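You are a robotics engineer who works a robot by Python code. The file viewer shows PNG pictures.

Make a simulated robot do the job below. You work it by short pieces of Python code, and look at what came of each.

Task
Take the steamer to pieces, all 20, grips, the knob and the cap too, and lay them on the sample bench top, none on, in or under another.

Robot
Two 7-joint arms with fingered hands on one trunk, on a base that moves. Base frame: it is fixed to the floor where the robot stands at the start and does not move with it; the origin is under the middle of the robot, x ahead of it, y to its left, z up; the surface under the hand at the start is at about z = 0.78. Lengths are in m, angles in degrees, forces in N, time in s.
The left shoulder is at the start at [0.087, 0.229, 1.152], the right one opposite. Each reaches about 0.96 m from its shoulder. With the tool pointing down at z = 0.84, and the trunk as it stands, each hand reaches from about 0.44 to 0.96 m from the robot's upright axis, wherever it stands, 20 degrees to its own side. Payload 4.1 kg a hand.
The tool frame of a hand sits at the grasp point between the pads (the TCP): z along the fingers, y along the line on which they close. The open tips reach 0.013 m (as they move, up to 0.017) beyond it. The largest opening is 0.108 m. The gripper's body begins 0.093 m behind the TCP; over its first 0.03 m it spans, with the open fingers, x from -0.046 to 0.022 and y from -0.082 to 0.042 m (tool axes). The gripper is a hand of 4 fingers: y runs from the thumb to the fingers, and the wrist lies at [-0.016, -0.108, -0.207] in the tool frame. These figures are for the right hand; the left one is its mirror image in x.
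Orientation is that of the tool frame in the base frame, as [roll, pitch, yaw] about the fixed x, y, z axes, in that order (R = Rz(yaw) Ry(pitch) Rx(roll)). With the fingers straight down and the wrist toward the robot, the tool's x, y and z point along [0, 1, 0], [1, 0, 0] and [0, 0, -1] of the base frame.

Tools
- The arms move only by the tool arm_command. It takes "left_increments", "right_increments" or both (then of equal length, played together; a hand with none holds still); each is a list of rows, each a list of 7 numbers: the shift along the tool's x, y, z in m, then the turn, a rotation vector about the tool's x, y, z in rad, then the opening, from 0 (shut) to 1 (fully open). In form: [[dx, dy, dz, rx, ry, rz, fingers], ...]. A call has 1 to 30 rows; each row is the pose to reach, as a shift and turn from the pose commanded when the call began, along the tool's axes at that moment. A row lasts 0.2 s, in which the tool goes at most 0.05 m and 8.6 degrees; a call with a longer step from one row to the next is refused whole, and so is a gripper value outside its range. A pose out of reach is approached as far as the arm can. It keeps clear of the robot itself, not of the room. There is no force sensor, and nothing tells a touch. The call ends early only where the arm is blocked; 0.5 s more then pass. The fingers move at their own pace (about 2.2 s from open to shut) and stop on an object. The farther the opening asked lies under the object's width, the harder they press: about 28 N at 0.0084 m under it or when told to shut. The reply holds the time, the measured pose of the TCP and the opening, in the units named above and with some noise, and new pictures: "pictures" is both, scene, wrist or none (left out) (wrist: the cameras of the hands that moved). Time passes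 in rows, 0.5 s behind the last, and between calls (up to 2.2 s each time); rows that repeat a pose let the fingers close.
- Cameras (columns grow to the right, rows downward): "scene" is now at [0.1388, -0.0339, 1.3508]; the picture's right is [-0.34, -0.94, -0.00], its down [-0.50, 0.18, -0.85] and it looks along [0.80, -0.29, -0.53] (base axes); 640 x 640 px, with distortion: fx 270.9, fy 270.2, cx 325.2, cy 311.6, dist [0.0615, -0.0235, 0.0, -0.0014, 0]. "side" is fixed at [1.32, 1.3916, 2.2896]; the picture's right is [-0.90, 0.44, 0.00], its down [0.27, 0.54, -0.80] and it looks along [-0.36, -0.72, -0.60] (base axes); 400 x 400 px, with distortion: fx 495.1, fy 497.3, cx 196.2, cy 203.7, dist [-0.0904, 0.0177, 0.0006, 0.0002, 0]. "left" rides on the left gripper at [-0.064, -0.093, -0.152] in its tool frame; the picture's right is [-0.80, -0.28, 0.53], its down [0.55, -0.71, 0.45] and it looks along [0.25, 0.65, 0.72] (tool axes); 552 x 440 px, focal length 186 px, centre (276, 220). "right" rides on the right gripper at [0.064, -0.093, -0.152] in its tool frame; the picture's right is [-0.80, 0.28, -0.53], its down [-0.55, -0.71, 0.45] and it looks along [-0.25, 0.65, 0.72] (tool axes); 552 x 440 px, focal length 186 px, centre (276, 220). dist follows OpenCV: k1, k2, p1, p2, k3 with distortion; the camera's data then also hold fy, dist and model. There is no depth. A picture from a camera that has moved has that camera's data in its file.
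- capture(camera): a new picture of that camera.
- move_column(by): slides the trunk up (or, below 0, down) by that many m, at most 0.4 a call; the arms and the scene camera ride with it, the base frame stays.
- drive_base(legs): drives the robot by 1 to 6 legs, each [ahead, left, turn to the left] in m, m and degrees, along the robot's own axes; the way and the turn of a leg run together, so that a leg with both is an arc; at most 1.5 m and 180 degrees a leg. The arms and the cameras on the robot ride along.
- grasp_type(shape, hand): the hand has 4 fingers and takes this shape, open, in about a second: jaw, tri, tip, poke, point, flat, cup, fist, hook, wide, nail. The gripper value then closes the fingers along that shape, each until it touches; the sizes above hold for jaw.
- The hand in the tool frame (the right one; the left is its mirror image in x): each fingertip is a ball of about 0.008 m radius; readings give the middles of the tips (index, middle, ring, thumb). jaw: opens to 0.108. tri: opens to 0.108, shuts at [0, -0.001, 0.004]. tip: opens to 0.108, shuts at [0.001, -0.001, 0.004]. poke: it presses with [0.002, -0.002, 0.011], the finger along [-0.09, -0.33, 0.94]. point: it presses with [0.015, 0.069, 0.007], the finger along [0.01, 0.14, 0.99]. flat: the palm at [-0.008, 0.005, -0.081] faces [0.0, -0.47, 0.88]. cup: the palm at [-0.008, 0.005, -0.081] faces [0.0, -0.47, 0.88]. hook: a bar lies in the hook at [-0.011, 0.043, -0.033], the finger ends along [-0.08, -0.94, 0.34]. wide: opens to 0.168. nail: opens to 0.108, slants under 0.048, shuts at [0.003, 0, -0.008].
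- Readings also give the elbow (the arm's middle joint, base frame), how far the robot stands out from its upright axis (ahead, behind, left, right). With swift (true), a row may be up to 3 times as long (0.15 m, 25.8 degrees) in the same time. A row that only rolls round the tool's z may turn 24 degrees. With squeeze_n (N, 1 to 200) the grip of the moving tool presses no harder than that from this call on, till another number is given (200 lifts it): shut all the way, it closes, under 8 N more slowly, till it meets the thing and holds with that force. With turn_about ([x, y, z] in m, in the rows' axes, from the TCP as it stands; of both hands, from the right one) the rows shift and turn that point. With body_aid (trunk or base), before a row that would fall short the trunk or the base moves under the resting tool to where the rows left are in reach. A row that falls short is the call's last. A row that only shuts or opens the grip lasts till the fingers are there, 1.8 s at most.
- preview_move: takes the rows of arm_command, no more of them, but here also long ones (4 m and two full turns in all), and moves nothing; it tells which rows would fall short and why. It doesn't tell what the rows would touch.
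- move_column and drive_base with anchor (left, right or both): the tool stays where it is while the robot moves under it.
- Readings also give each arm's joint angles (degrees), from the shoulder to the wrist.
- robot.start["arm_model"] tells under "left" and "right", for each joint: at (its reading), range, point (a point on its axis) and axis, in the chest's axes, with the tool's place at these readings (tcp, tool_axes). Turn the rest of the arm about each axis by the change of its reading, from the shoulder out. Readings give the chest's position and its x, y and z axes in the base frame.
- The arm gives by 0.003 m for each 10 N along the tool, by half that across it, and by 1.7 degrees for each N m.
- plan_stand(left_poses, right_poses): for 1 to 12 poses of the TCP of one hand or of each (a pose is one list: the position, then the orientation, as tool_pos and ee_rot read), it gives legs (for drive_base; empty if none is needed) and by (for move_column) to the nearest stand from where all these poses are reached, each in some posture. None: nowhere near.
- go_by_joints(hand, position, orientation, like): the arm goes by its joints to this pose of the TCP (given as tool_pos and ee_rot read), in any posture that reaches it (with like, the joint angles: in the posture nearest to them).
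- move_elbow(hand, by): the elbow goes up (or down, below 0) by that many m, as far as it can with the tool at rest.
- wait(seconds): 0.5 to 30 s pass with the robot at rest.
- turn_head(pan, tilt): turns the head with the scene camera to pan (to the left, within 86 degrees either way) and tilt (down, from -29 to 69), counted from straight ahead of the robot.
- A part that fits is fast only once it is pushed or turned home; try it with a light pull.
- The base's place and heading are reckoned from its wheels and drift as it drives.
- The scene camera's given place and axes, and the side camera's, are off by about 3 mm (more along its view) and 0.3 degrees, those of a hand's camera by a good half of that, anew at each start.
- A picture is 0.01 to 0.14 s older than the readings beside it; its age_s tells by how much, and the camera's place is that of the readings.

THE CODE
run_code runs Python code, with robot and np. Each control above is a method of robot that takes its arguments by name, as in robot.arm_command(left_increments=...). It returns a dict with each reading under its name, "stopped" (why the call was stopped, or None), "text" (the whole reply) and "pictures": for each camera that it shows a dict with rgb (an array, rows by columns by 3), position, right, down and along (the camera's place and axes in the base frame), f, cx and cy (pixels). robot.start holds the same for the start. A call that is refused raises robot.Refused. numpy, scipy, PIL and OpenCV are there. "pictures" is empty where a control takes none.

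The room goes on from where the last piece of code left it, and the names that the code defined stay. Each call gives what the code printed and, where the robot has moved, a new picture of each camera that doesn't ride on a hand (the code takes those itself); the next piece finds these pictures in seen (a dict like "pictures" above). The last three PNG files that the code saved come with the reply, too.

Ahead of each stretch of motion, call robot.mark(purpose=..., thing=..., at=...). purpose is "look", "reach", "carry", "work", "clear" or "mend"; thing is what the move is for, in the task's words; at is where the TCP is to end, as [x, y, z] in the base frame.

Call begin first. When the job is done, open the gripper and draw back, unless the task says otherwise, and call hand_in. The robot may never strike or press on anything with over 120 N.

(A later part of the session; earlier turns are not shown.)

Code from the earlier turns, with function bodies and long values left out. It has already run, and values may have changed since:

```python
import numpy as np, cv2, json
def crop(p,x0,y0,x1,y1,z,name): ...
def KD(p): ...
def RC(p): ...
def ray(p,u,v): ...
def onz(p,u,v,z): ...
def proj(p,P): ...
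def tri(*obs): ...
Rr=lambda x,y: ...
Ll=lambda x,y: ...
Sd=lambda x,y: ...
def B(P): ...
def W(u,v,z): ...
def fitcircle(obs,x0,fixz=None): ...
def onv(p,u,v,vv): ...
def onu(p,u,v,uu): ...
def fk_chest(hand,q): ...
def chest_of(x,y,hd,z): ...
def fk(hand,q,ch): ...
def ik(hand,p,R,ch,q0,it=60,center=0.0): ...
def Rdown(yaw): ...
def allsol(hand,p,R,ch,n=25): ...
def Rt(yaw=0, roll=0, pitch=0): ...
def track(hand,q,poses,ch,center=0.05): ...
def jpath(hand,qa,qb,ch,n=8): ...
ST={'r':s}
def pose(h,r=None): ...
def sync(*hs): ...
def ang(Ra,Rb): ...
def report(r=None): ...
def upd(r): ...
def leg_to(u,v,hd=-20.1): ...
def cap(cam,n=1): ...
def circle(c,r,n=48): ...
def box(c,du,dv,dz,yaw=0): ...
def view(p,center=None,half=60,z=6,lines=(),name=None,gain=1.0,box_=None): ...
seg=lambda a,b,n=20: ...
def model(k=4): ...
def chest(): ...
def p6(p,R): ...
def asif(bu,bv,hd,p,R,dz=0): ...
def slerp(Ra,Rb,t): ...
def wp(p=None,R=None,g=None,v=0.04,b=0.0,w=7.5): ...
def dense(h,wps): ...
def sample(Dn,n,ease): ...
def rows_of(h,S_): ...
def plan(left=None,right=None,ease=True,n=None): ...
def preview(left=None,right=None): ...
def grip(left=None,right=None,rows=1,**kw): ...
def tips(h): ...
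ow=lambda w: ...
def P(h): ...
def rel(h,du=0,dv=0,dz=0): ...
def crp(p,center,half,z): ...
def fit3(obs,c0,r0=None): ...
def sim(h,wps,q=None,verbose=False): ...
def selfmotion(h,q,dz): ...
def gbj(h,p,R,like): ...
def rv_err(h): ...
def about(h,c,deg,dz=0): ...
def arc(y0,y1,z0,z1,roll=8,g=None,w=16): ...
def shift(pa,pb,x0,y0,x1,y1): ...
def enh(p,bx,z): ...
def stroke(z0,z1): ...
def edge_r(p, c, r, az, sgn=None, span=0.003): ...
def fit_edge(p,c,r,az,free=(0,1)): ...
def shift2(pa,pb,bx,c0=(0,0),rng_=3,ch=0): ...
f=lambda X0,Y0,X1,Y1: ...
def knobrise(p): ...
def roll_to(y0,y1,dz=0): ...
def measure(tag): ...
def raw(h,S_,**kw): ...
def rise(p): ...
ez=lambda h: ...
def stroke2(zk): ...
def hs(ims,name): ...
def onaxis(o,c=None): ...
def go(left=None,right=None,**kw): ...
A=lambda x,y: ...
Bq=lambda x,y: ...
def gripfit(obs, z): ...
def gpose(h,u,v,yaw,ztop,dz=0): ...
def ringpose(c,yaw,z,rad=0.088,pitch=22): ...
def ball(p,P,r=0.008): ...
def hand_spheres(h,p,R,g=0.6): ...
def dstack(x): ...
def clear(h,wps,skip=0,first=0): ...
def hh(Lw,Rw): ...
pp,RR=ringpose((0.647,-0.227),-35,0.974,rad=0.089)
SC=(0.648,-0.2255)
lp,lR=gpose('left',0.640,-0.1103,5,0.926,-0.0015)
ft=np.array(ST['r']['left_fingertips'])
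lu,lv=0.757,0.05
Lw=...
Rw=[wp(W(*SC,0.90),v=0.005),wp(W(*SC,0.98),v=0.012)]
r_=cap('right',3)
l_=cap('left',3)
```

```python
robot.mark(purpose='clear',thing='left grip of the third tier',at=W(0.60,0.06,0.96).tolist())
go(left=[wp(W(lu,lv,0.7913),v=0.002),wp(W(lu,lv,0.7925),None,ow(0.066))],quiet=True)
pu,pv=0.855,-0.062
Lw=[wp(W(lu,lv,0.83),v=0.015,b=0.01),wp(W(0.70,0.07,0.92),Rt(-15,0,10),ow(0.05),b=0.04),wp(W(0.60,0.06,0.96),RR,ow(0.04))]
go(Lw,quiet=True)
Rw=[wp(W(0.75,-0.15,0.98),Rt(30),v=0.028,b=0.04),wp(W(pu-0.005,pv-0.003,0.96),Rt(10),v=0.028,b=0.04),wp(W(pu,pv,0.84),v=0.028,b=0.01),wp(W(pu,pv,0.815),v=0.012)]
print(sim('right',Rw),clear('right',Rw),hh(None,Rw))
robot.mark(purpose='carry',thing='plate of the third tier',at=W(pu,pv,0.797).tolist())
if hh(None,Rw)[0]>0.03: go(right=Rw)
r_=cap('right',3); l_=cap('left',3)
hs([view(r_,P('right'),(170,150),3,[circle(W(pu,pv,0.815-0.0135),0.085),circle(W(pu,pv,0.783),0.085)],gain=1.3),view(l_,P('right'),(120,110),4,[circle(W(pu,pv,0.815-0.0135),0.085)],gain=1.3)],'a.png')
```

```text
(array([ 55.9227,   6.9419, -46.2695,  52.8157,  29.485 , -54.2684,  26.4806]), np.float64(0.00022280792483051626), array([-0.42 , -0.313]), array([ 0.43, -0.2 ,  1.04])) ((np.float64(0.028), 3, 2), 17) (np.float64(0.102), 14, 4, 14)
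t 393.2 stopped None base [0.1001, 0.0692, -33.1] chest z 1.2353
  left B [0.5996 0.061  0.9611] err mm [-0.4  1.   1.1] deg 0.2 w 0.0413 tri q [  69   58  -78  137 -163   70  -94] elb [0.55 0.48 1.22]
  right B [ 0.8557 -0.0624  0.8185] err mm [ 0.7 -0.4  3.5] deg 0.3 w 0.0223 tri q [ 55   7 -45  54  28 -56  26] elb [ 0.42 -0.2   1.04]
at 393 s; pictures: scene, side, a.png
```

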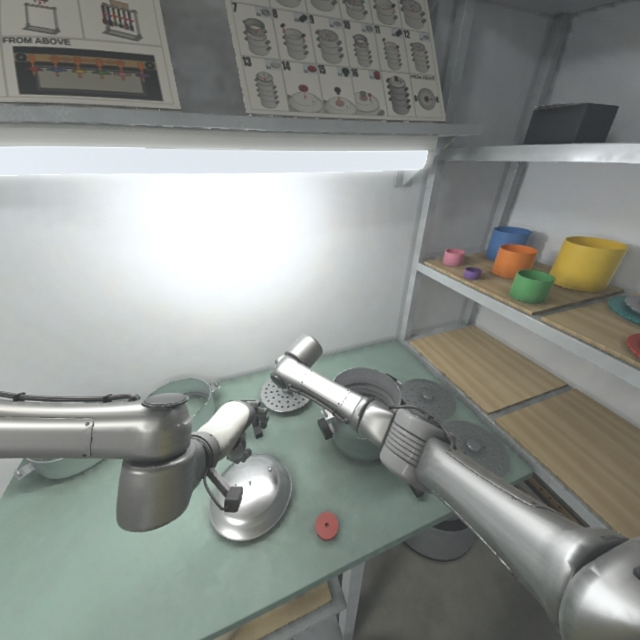

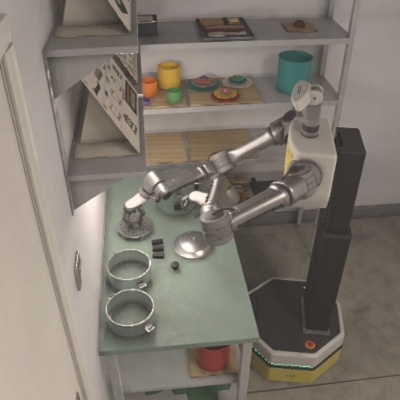

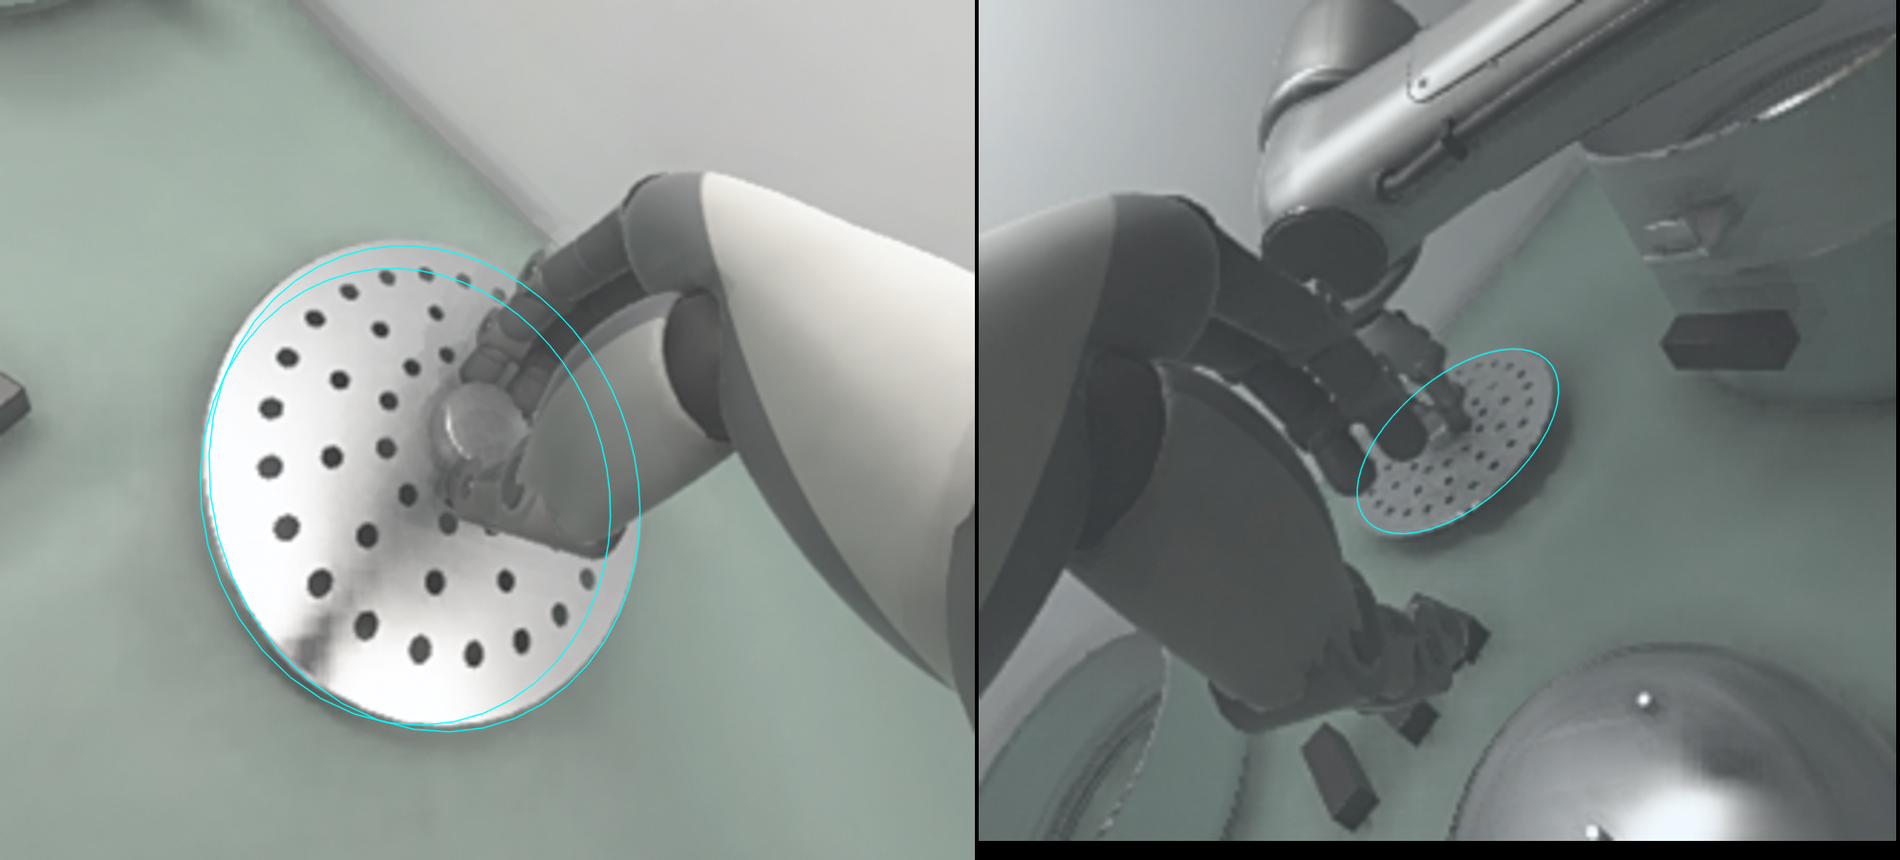

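```python
go(right=[wp(W(pu,pv,0.802),v=0.006),wp(W(pu,pv,0.794),v=0.003)])
r_=cap('right',3); l_=cap('left',3)
hs([view(r_,P('right'),(170,150),3,[circle(W(pu,pv,0.783),0.085)],gain=1.3),view(l_,P('right'),(120,110),4,[circle(W(pu,pv,0.783),0.085)],gain=1.3)],'a.png')
```

```text
t 394.9 stopped None base [0.1001, 0.0692, -33.1] chest z 1.2354
  left B [0.5994 0.0609 0.9612] err mm [-0.6  0.9  1.2] deg 0.2 w 0.0413 tri q [  69   58  -78  137 -163   70  -94] elb [0.55 0.48 1.22]
  right B [ 0.855  -0.0627  0.7964] err mm [ 0.  -0.7  2.4] deg 0.3 w 0.0223 tri q [ 55   6 -46  51  28 -52  26] elb [ 0.42 -0.19  1.03]
at 395 s; pictures: scene, side, a.png
```

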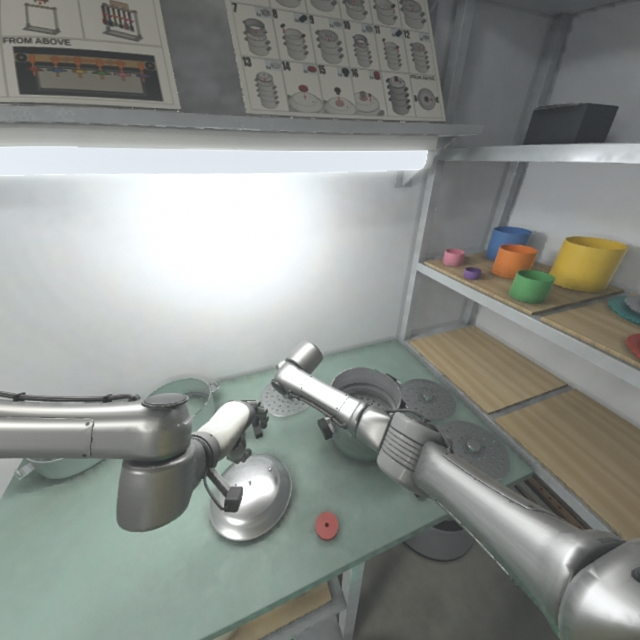

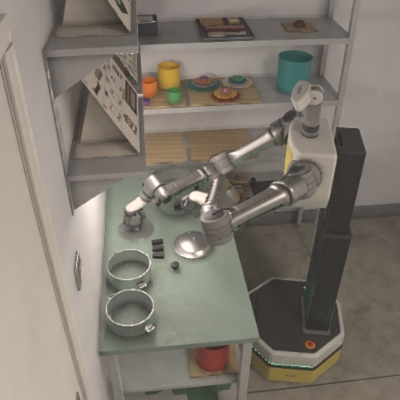

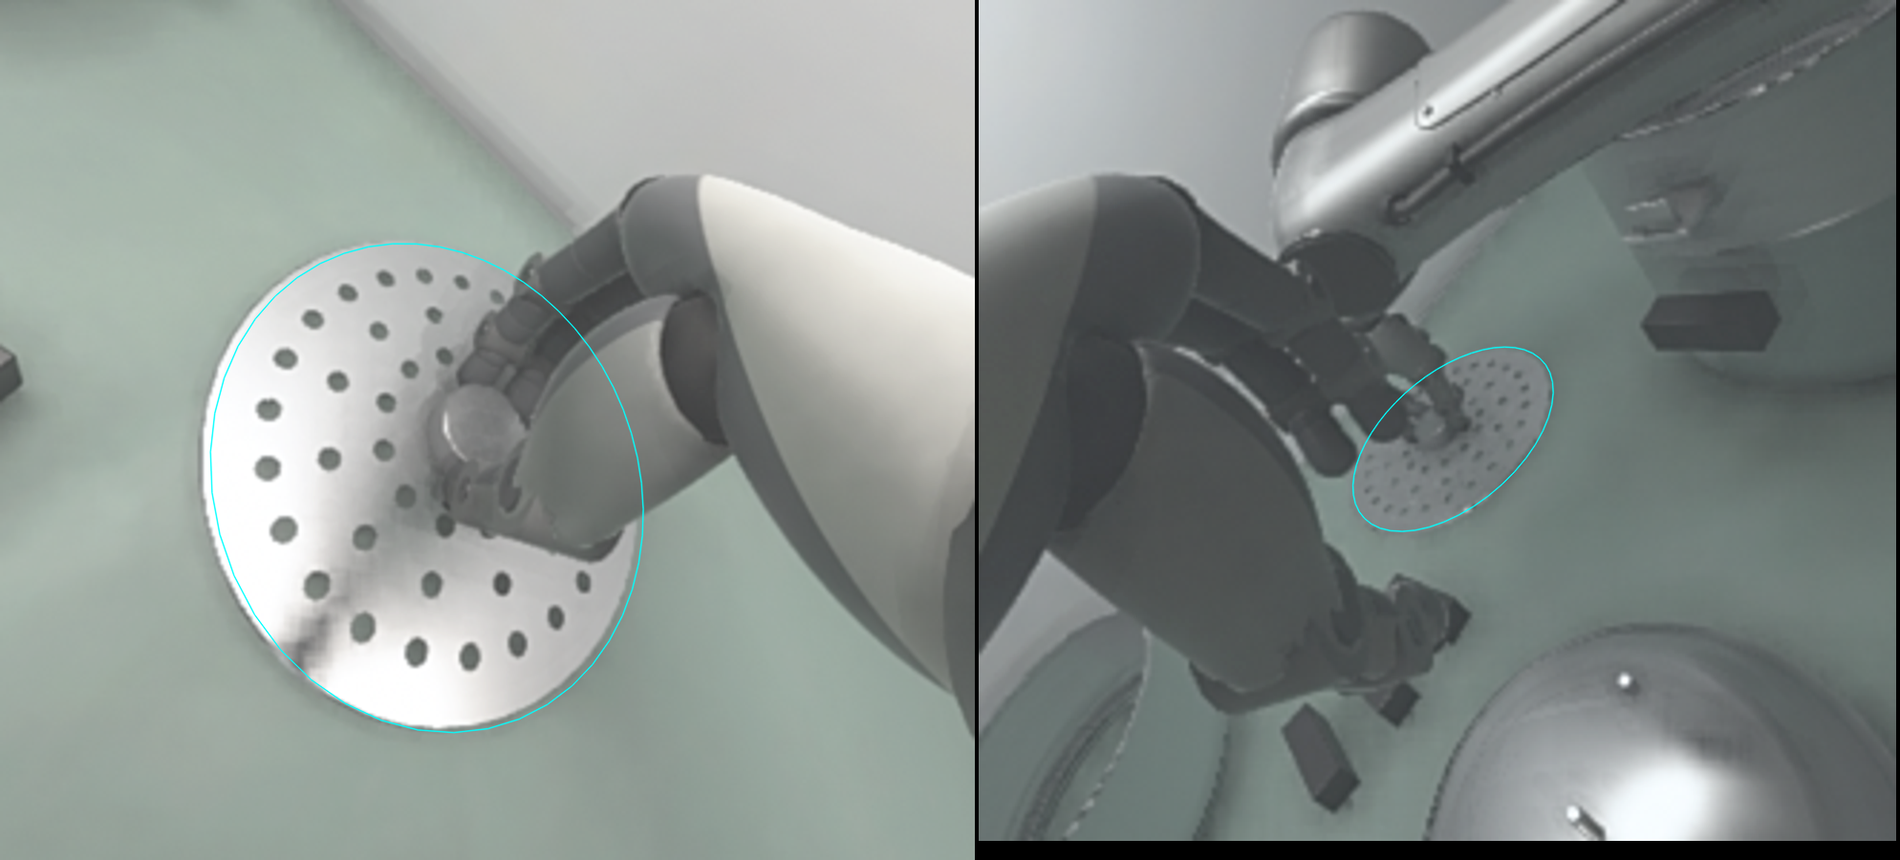

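```python
pp,RR=ringpose((0.648,-0.2265),-35,0.908,rad=0.089)
base=[wp(pp+[0,0,0.075],RR,b=0.02),wp(pp),wp(pp+[0,0,0.056],Rt(-35,0,25),b=0.012)]
for c3,yw in [((0.65,0.42),-10),((0.65,0.42),-35),((0.65,0.42),-55),((0.65,0.42),10),((0.66,0.40),-70),((0.64,0.42),-90)]:
    pl,Rl=ringpose(c3,yw,0.8235,rad=0.089,pitch=26)
    Lw=base+[wp(W(0.58,0.1,0.95),Rt((yw-35)/2,0,26),b=0.1),wp(pl+[0,0,0.08],Rl,b=0.05),wp(pl)]
    q,e,mv,el=sim('left',Lw); print(c3,yw,q.round(),round(e,4),el); preview(Lw,None)
```

```text
(0.65, 0.42) -10 [  88.   38. -144.  141. -161.  109.  -21.] 0.1765 [0.6  0.34 1.25]
preview 27 rows: left hand would fall short: row 3, 4, 5, 6, 7, 8, 9, 10, 11, 12, 17, 18, 19, 20, 21, 22, 23, 24, 25, 26, 27 (row 3: the arm would meet the other arm; short by 0.015 m and 0.0 degrees; another posture of the arm reaches the last pose; with body_aid the robot looks for a place from which the rows are in reach)
(0.65, 0.42) -35 [ -31.   84.   -7.  107. -161.  -11. -131.] 0.1595 [0.22 0.7  1.2 ]
preview 28 rows: left hand would fall short: row 3, 4, 5, 6, 7, 8, 9, 10, 11, 12, 13, 14, 15, 16, 17 (row 3: the arm would meet the other arm; short by 0.015 m and 0.0 degrees; another posture of the arm reaches the last pose; with body_aid the robot looks for a place from which the rows are in reach)
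(0.65, 0.42) -55 [   8.   94.  -54.   91. -161.  -39. -131.] 0.177 [0.32 0.68 1.24]
preview 29 rows: left hand would fall short: row 3, 4, 5, 6, 7, 8, 9, 10, 11, 12, 13, 14 (row 3: the arm would meet the other arm; short by 0.013 m and 0.0 degrees; another posture of the arm reaches the last pose; with body_aid the robot looks for a place from which the rows are in reach)
(0.65, 0.42) 10 [  83.   39. -144.  133. -161.  109.  -11.] 0.0723 [0.59 0.36 1.22]
preview 27 rows: left hand would fall short: row 3, 4, 5, 6, 7, 8, 9, 10, 11, 12, 13, 20, 21, 22, 23, 24, 25, 26, 27 (row 3: the arm would meet the other arm; short by 0.012 m and 0.0 degrees; another posture of the arm reaches the last pose; with body_aid the robot looks for a place from which the rows are in reach)
(0.66, 0.4) -70 [  59.   87. -114.   76. -153.  -58. -138.] 0.0205 [0.42 0.63 1.26]
preview 29 rows: left hand would fall short: row 3, 4, 5, 6, 7, 8, 9, 10, 11, 12, 13 (row 3: the arm would meet the other arm; short by 0.012 m and 0.0 degrees; another posture of the arm reaches the last pose; with body_aid the robot looks for a place from which the rows are in reach)
(0.64, 0.42) -90 [  65.   74. -128.   55. -156.  -82. -140.] 0.012 [0.49 0.58 1.23]
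preview 29 rows: left hand would fall short: row 3, 4, 5, 6, 7, 8, 9, 10, 11, 12, 13 (row 3: the arm would meet the other arm; short by 0.015 m and 0.0 degrees; another posture of the arm reaches the last pose; with body_aid the robot looks for a place from which the rows are in reach)
at 395 s; pictures: scene, side
```

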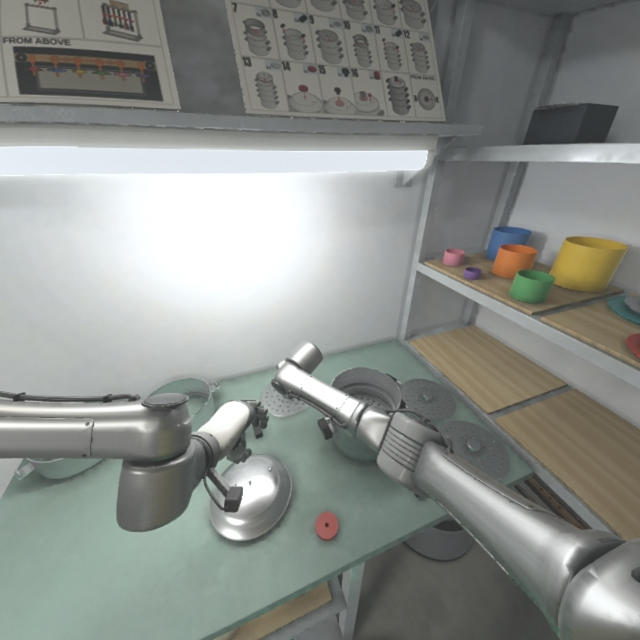

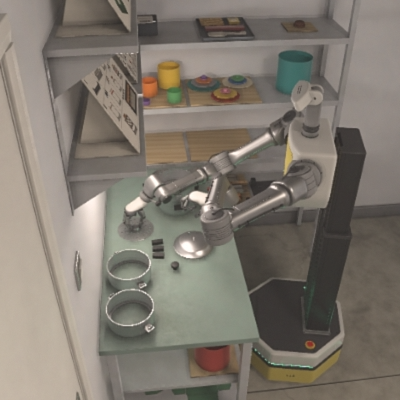

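```python
robot.mark(purpose='clear',thing='plate of the third tier',at=W(0.665,-0.43,0.91).tolist())
go(right=[wp(W(pu,pv,0.7935),None,ow(0.048))],quiet=True)
Rw=[wp(W(pu,pv,0.825),v=0.012,b=0.01),wp(W(0.83,-0.10,0.975),None,ow(0.06),b=0.06),wp(W(0.73,-0.36,0.99),Rt(5),ow(0.074),b=0.06),wp(W(0.665,-0.43,0.91),Rt(4.5))]
print(sim('right',Rw),clear('right',Rw),hh(None,Rw))
go(right=Rw)
base=[wp(pp+[0,0,0.075],RR,b=0.02),wp(pp),wp(pp+[0,0,0.056],Rt(-35,0,25),b=0.012)]
for c3,yw in [((0.66,0.42),-35),((0.66,0.42),-55),((0.66,0.41),-70)]:
    pl,Rl=ringpose(c3,yw,0.8235,rad=0.089,pitch=26)
    Lw=base+[wp(W(0.68,0.08,0.95),Rt((yw-35)/2,0,26),b=0.1),wp(W(0.68,0.36,0.93),Rl,b=0.08),wp(pl+[0,0,0.06],Rl,b=0.03),wp(pl)]
    q,e,mv,el=sim('left',Lw); print(c3,yw,q.round(),round(e,4),el); preview(Lw,None)
```

```text
(array([ 29.4275,  46.8448, -17.8293,  96.6853,  49.1784, -71.2726,   9.6175]), np.float64(0.00021451591736440723), array([-0.444, -0.455]), array([ 0.23, -0.44,  1.03])) ((np.float64(0.031), 9, 2), 17) (np.float64(0.102), 2, 4, 14)
t 402.1 stopped None base [0.1, 0.0692, -33.1] chest z 1.2371
  left B [0.6015 0.0589 0.9596] err mm [ 1.5 -1.1 -0.4] deg 0.3 w 0.0413 tri q [  69   58  -78  137 -163   70  -94] elb [0.55 0.48 1.22]
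  right B [ 0.6667 -0.4306  0.9114] err mm [ 1.7 -0.6  1.4] deg 0.1 w 0.0746 tri q [ 30  48 -19  98  49 -71  11] elb [ 0.22 -0.45  1.03]
(0.66, 0.42) -35 [ -14.   92.  -35.  101. -127.  -23. -159.] 0.0172 [0.27 0.69 1.23]
preview 29 rows: left hand would fall short: row 13, 14, 15 (row 13: joint 5 at its end (1 is at the shoulder); short by 0.003 m and 1.0 degrees; another posture of the arm reaches the last pose; with body_aid the robot looks for a place from which the rows are in reach)
(0.66, 0.42) -55 [  54.   92. -113.   85. -138.  -49. -147.] 0.009 [0.39 0.65 1.27]
preview 29 rows: left hand would fall short: row 13 (row 13: joint 5 at its end (1 is at the shoulder); short by 0.036 m and 2.0 degrees; another posture of the arm reaches the last pose; with body_aid the robot looks for a place from which the rows are in reach)
(0.66, 0.41) -70 [  63.   84. -123.   73. -148.  -62. -141.] 0.0107 [0.44 0.62 1.26]
preview 29 rows: left hand would fall short: row 12 (row 12: joint 5 at its end (1 is at the shoulder); short by 0.006 m and 1.0 degrees; another posture of the arm reaches the last pose; with body_aid the robot looks for a place from which the rows are in reach)
at 402 s; pictures: scene, side
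```

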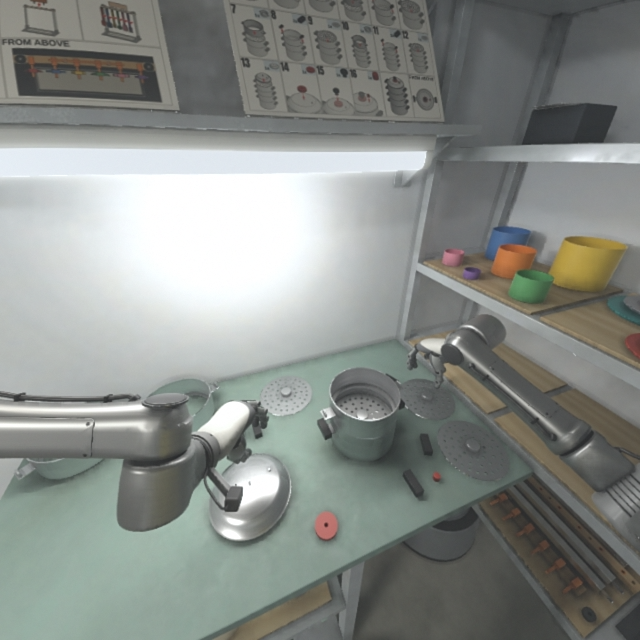

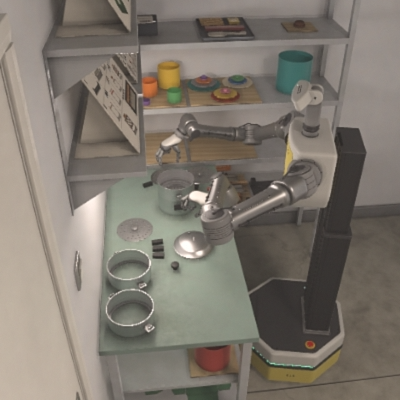

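```python
s=cap('scene',4); r_=cap('right',4)
hs([view(s,W(*SC,0.88),(55,55),8,[circle(W(*SC,0.938),0.089),circle(W(*SC,0.8265),0.0155),circle(W(*SC,0.814),0.067)]),view(r_,W(0.657,-0.339,0.86),(70,70),6,box(W(0.657,-0.339,0.86),0.0505,0.019,0.0135,4.5),gain=1.3)],'a.png')
import itertools
res=[]
for zc,um,yw,ym in itertools.product((0.97,1.01,1.05),(0.62,0.69),(-35,-55,-70),(-25,-45)):
    pl,Rl=ringpose((0.66,0.42),yw,0.8235,rad=0.089,pitch=26)
    Lw=base[:2]+[wp(pp+[0,0,0.056],Rt(-35,0,25),b=0.03),wp(W(um,0.05,zc),Rt(ym,0,26),b=0.1),wp(W(0.66,0.36,zc-0.03),Rl,b=0.1),wp(pl+[0,0,0.06],Rl,b=0.03),wp(pl)]
    q,e,mv,el=sim('left',Lw); res.append((round(e,4),zc,um,yw,ym,q.round(),el))
for x in sorted(res,key=lambda x:x[0])[:14]: print(x)
```

```text
(np.float64(0.0012), 1.01, 0.69, -55, -25, array([  40.,   94.,  -94.,   87., -146.,  -45., -142.]), array([0.37, 0.66, 1.26]))
(np.float64(0.0012), 1.01, 0.69, -55, -45, array([  45.,   94., -101.,   86., -143.,  -46., -143.]), array([0.37, 0.66, 1.27]))
(np.float64(0.0012), 1.01, 0.69, -70, -25, array([  62.,   84., -123.,   71., -148.,  -63., -141.]), array([0.44, 0.62, 1.26]))
(np.float64(0.0012), 1.01, 0.69, -70, -45, array([  63.,   84., -123.,   71., -148.,  -64., -141.]), array([0.44, 0.62, 1.26]))
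(np.float64(0.0012), 1.05, 0.62, -35, -25, array([ -28.,   84.,  -10.,  106., -161.,  -12., -130.]), array([0.23, 0.7 , 1.2 ]))
(np.float64(0.0012), 1.05, 0.62, -35, -45, array([ -28.,   84.,  -10.,  106., -161.,  -12., -130.]), array([0.23, 0.7 , 1.2 ]))
(np.float64(0.0012), 1.05, 0.62, -55, -25, array([  65.,   89., -130.,   84., -130.,  -53., -152.]), array([0.41, 0.64, 1.28]))
(np.float64(0.0012), 1.05, 0.62, -55, -45, array([  65.,   89., -131.,   83., -130.,  -54., -152.]), array([0.41, 0.63, 1.28]))
(np.float64(0.0012), 1.05, 0.62, -70, -25, array([  66.,   82., -131.,   70., -143.,  -66., -143.]), array([0.45, 0.61, 1.26]))
(np.float64(0.0012), 1.05, 0.62, -70, -45, array([  67.,   82., -131.,   70., -143.,  -66., -143.]), array([0.45, 0.61, 1.26]))
(np.float64(0.0012), 1.05, 0.69, -70, -25, array([  66.,   82., -130.,   70., -143.,  -66., -143.]), array([0.45, 0.61, 1.26]))
(np.float64(0.0012), 1.05, 0.69, -70, -45, array([  66.,   82., -131.,   70., -143.,  -66., -143.]), array([0.45, 0.61, 1.26]))
(np.float64(0.0013), 1.01, 0.62, -35, -25, array([ -28.,   84.,  -10.,  106., -161.,  -12., -130.]), array([0.23, 0.7 , 1.2 ]))
(np.float64(0.0013), 1.01, 0.62, -70, -25, array([  62.,   84., -123.,   71., -148.,  -63., -141.]), array([0.44, 0.62, 1.26]))
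at 402 s; pictures: a.png
```

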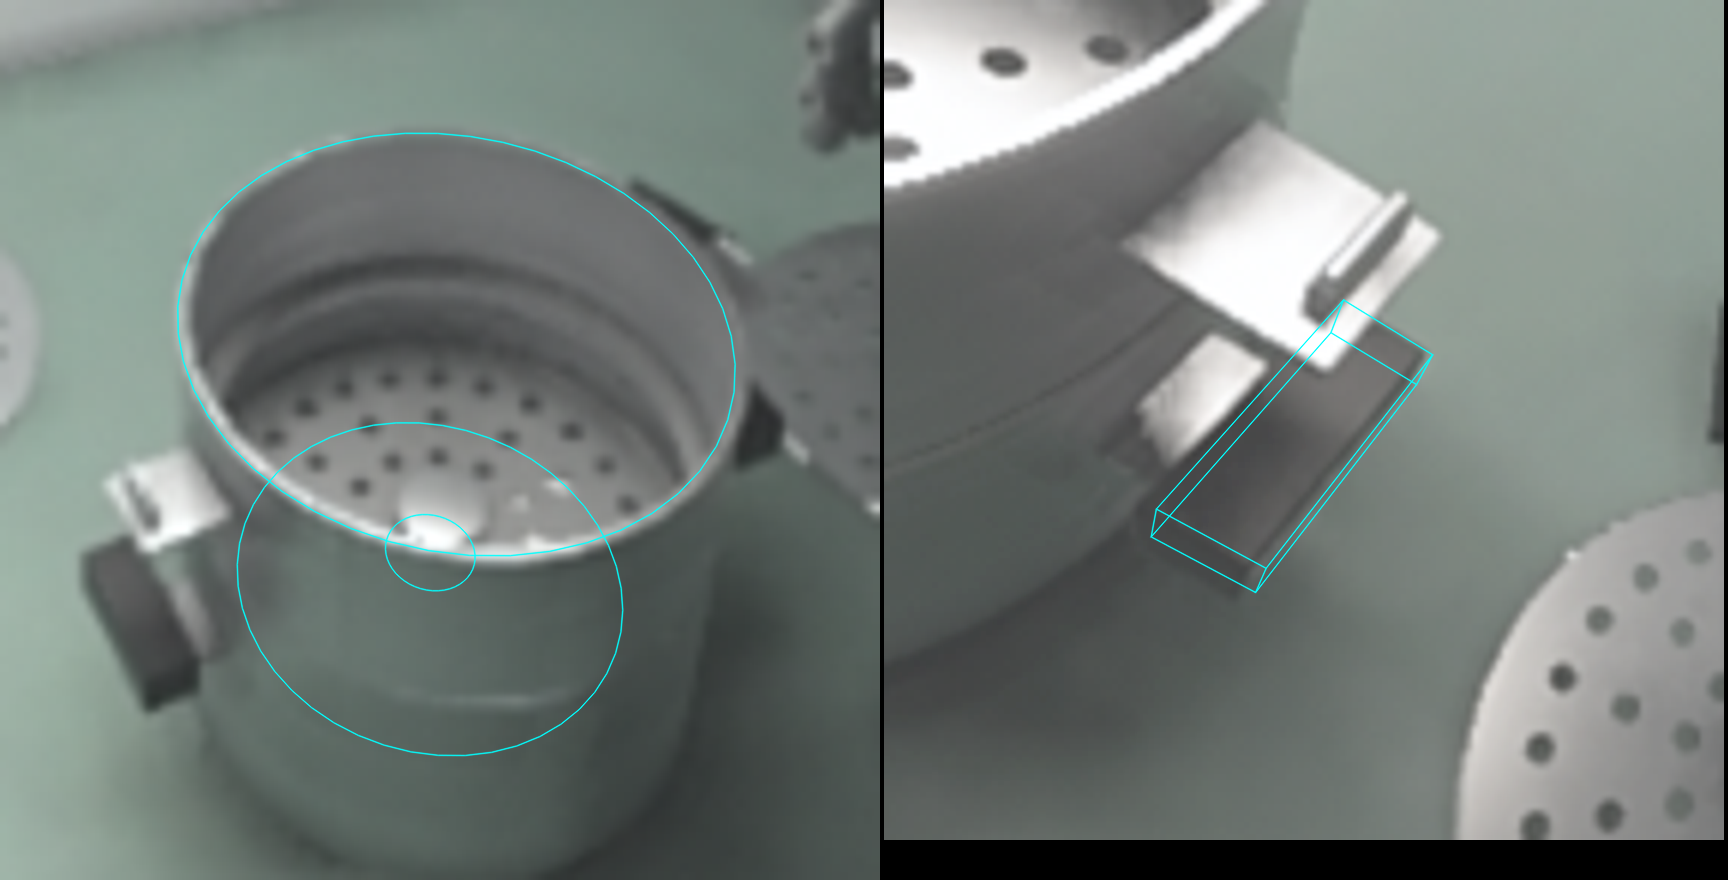

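```python
pl,Rl=ringpose((0.66,0.425),-55,0.8235,rad=0.089,pitch=26)
carry=[wp(pp+[0,0,0.06],Rt(-35,0,25),v=0.015,b=0.03),wp(W(0.68,0.05,1.025),Rt(-35,0,26),v=0.032,b=0.1),wp(W(0.66,0.36,0.995),Rl,v=0.032,b=0.1),wp(pl+[0,0,0.07],Rl,v=0.028,b=0.03),wp(pl+[0,0,0.03],v=0.015)]
appr=[wp(pp+[0,0,0.075],RR,b=0.02),wp(pp+[0,0,0.02],v=0.02),wp(pp,None,ow(0.03),v=0.012)]
print(clear('left',appr[:1]),hh(appr+carry,None))
ok=preview(appr+carry+[wp(pl)],None)
if ok:
    robot.mark(purpose='reach',thing='third ring',at=pp.tolist())
    go(appr,quiet=True)
    l_=cap('left',3)
    hs([view(l_,W(*SC,0.92),(190,170),3,[circle(W(0.648,-0.2265,0.938),0.089)],gain=1.2)],'a.png'); report()
```

```text
((np.float64(0.029), 6, 2), 7) (np.float64(0.155), 6, 3, 14)
preview 42 rows: every row is in reach
t 404.9 stopped None base [0.1001, 0.0692, -33.1] chest z 1.2365
  left B [ 0.5751 -0.1765  0.9089] err mm [-0.  -1.1  0.9] deg 0.5 w 0.0301 tri q [  79   19  -86  107 -164   78  -85] elb [0.58 0.22 1.18]
  right B [ 0.6673 -0.4307  0.9111] err mm [ 2.3 -0.7  1.1] deg 0.1 w 0.0746 tri q [ 30  48 -19  98  49 -71  11] elb [ 0.22 -0.45  1.03]
at 405 s; pictures: scene, side, a.png
```

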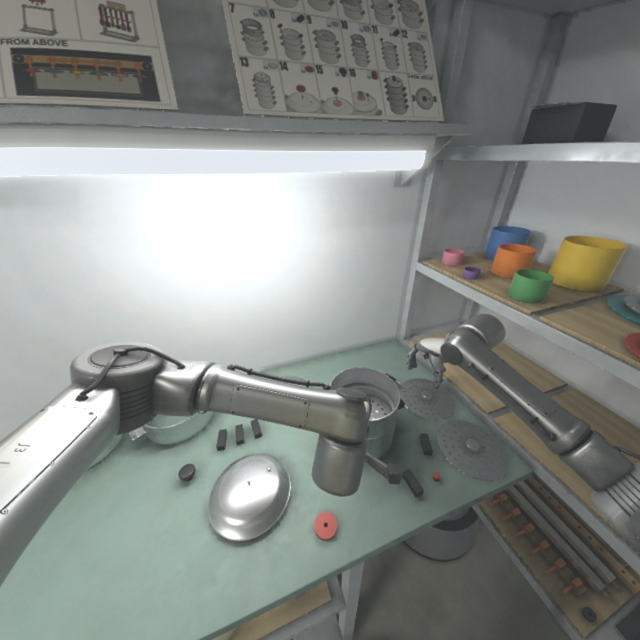

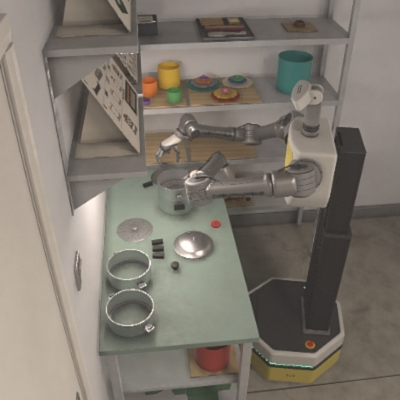

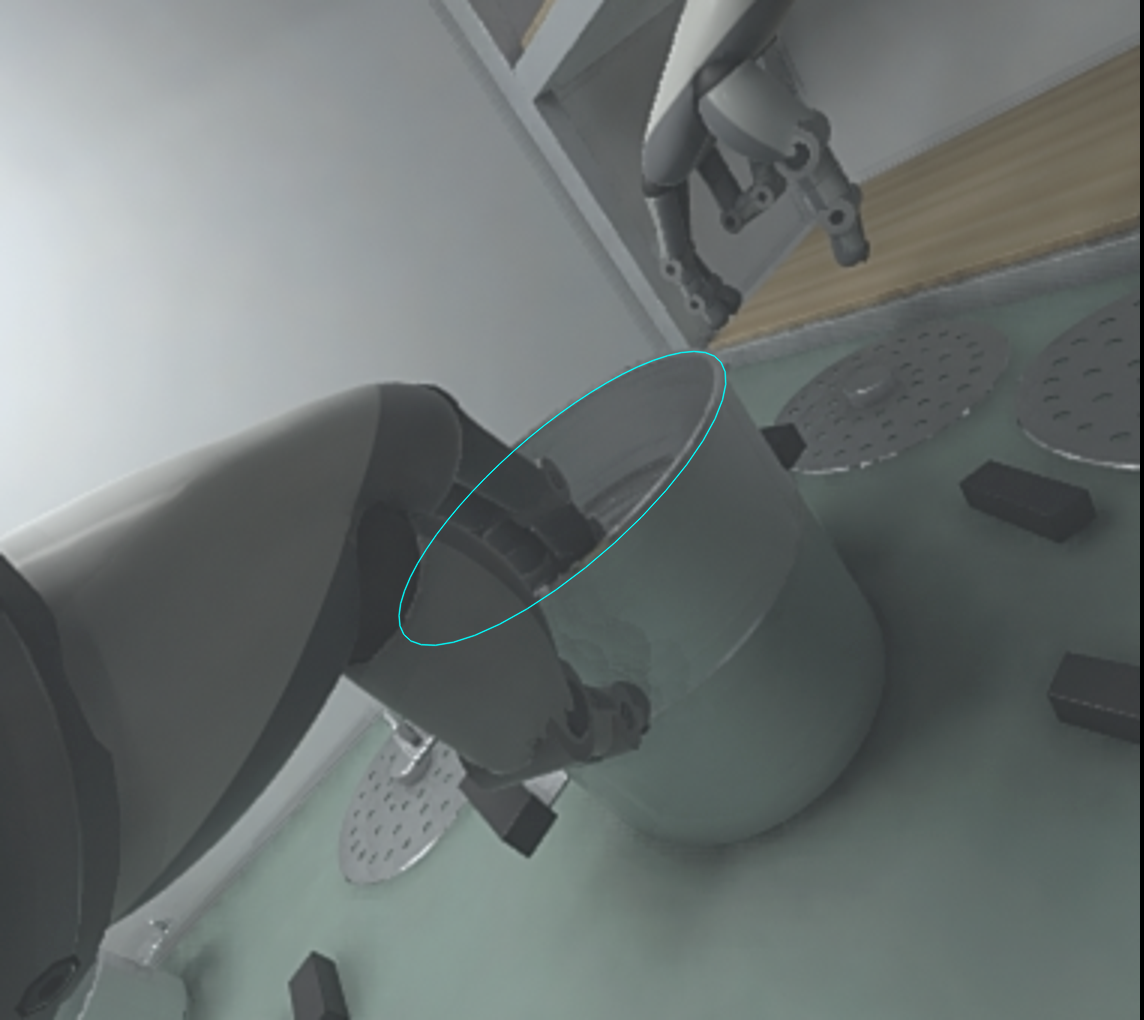

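```python
grip(left=0.0,squeeze_n=16)
ft=np.array(ST['r']['left_fingertips']); print(ft.round(4)); print([ (round(np.linalg.norm(B(t)[:2]-SC),4),round(t[2],4)) for t in tips('left')])
robot.mark(purpose='carry',thing='third ring',at=pl.tolist())
go(left=[wp(pp+[0,0,0.009],v=0.003),wp(pp+[0,0,0.038],Rt(-35,0,24),v=0.007)])
l_=cap('left',3)
Ls=[circle(W(*SC,0.976),0.089),circle(W(*SC,0.91),0.089),circle(W(*SC,0.872),0.089)]
hs([view(l_,W(*SC,0.92),(190,170),3,Ls,gain=1.2),view(cap('side',4),W(*SC,0.9),(50,60),8,[])],'a.png')
```

```text
t 407.8 stopped None base [0.1001, 0.0692, -33.1] chest z 1.2365
  left B [ 0.5746 -0.1764  0.9087] err mm [-0.5 -0.9  0.7] deg 0.3 w 0.0013 tri q [  79   19  -86  107 -164   79  -85] elb [0.58 0.22 1.18]
  right B [ 0.6674 -0.4316  0.911 ] err mm [ 2.4 -1.6  1. ] deg 0.1 w 0.0746 tri q [ 30  48 -19  98  49 -71  11] elb [ 0.22 -0.45  1.03]
[[-0.0092  0.0052  0.0037]
 [ 0.0077  0.0046  0.0034]
 [ 0.0273 -0.0058 -0.0708]
 [-0.001  -0.0084  0.0018]]
[(np.float64(0.0828), np.float64(0.9073)), (np.float64(0.0829), np.float64(0.9073)), (np.float64(0.1231), np.float64(0.972)), (np.float64(0.0954), np.float64(0.9039))]
t 410.1 stopped None base [0.1, 0.0692, -33.1] chest z 1.2365
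  left B [ 0.573  -0.1751  0.9476] err mm [-2.1  0.4  1.6] deg 0.2 w 0.0006 tri q [  82   20  -84  111 -162   82  -85] elb [0.59 0.22 1.2 ]
  right B [ 0.6673 -0.4315  0.9111] err mm [ 2.3 -1.5  1.1] deg 0.1 w 0.0746 tri q [ 30  48 -19  98  49 -71  11] elb [ 0.22 -0.45  1.03]
at 410 s; pictures: scene, side, a.png
```

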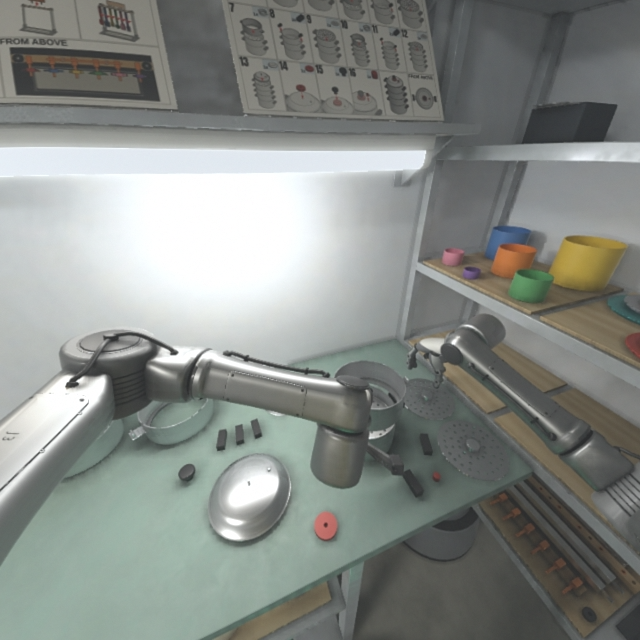

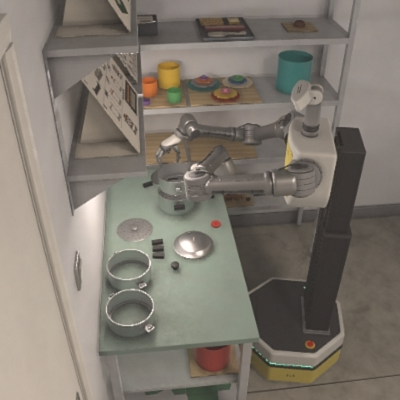

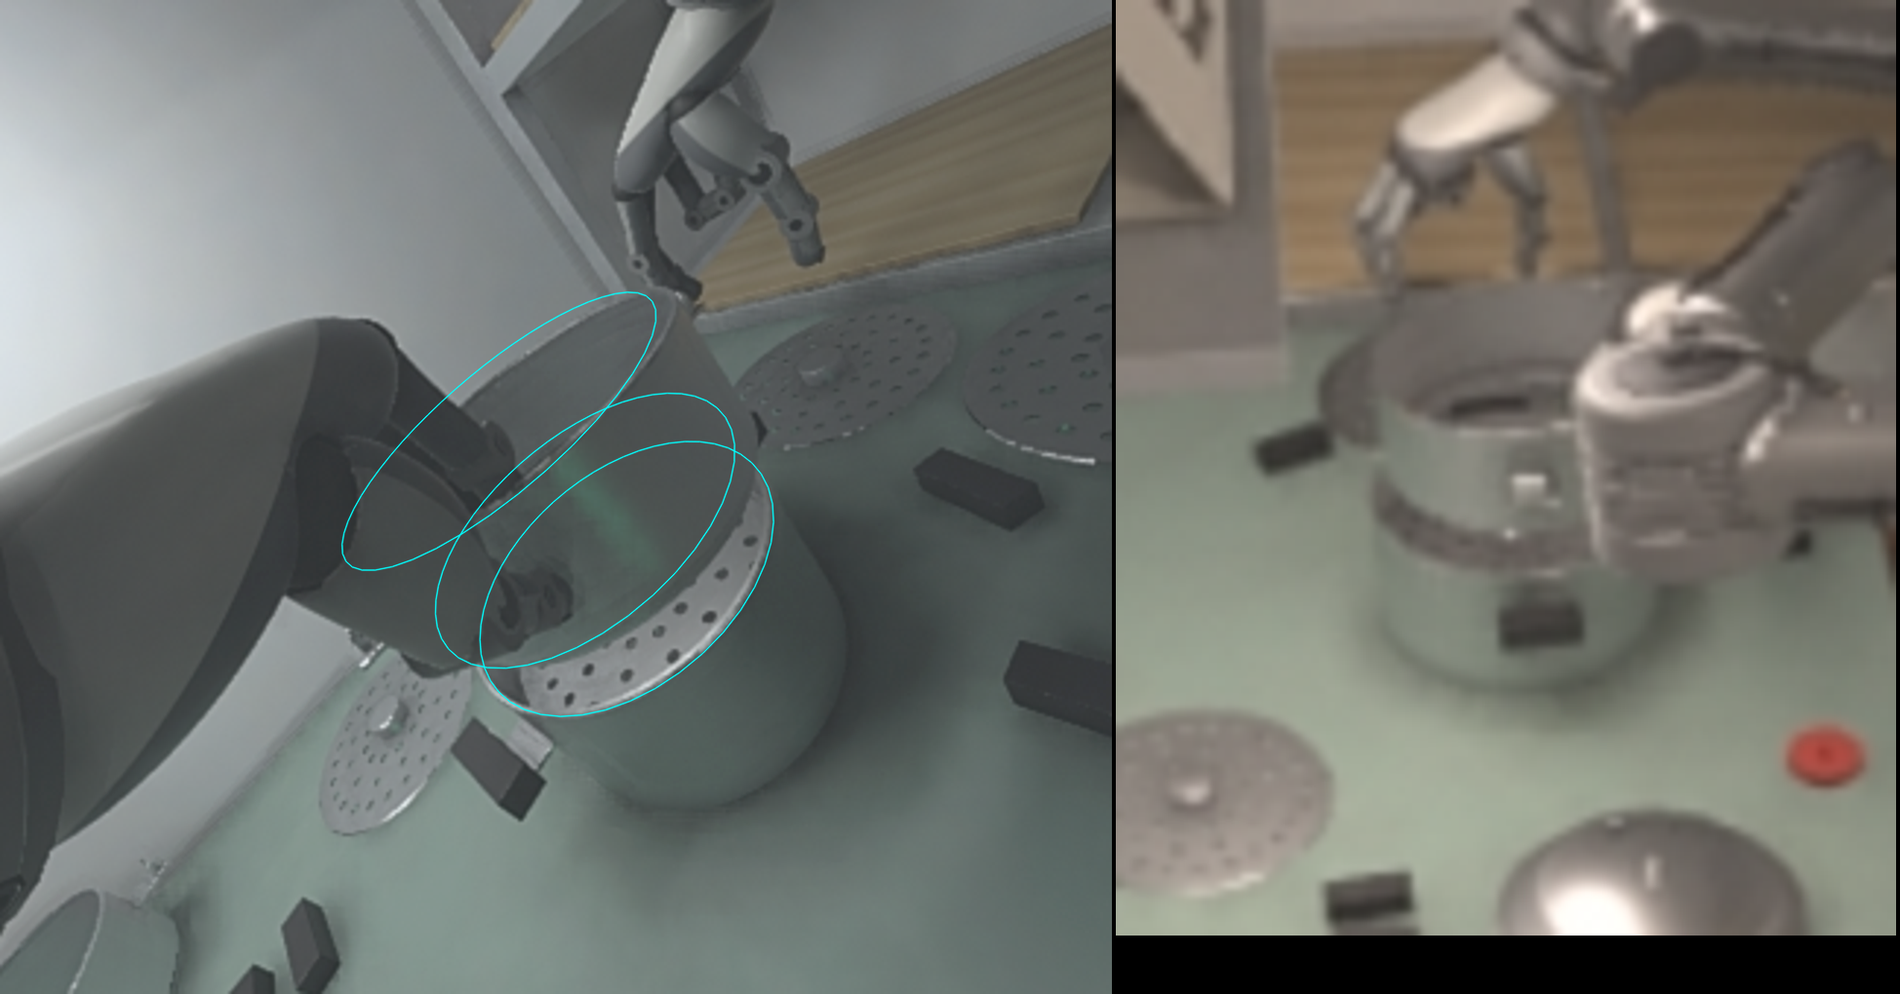

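```python
STK=dict(top=0.872,tabs=[(4.5,0.86)])
gp,gR=gpose('right',0.656,-0.3385,4.5,0.860,-0.0015)
Rw=[wp(W(0.662,-0.42,0.915),v=0.02,b=0.01),wp(gp+[0,0,0.05],gR,b=0.01),wp(gp+[0,0,0.045])]
go(carry,Rw)
l_=cap('left',3); r_=cap('right',4); s=cap('scene',4); sd=cap('side',4)
c=(0.66,0.425)
Ls=[circle(W(*c,0.8835),0.089),circle(W(*c,0.8175),0.089),circle(W(*c,0.78),0.089)]
hs([view(l_,W(*c,0.84),(170,150),3,Ls,gain=1.2),view(sd,W(*c,0.83),(55,55),8,Ls)],'a.png')
gc=W(0.656,-0.3385,0.86)
hs([view(r_,gc,(50,60),7,box(gc,0.0505,0.019,0.0135,4.5)+[ball(r_,t) for t in tips('right')],gain=1.3),view(r_,W(*SC,0.86),(110,105),4,[circle(W(*SC,0.872),0.089),circle(W(*SC,0.855),0.0155)]),view(s,W(*SC,0.86),(50,50),7,[circle(W(*SC,0.872),0.089),circle(W(*SC,0.855),0.0155)])],'b.png')
```

```text
t 417.1 stopped None base [0.1001, 0.0692, -33.1] chest z 1.2364
  left B [0.6098 0.4966 0.8521] err mm [ 0.8 -1.3 -1.4] deg 0.1 w 0.0 tri q [  60   96 -117   88 -140  -48 -144] elb [0.38 0.65 1.3 ]
  right B [ 0.6567 -0.3376  0.9017] err mm [0.8 0.1 1.7] deg 0.1 w 0.0746 tri q [ 28  42 -23 108  39 -76  21] elb [ 0.23 -0.42  1.  ]
at 417 s; pictures: scene, side, a.png, b.png
```

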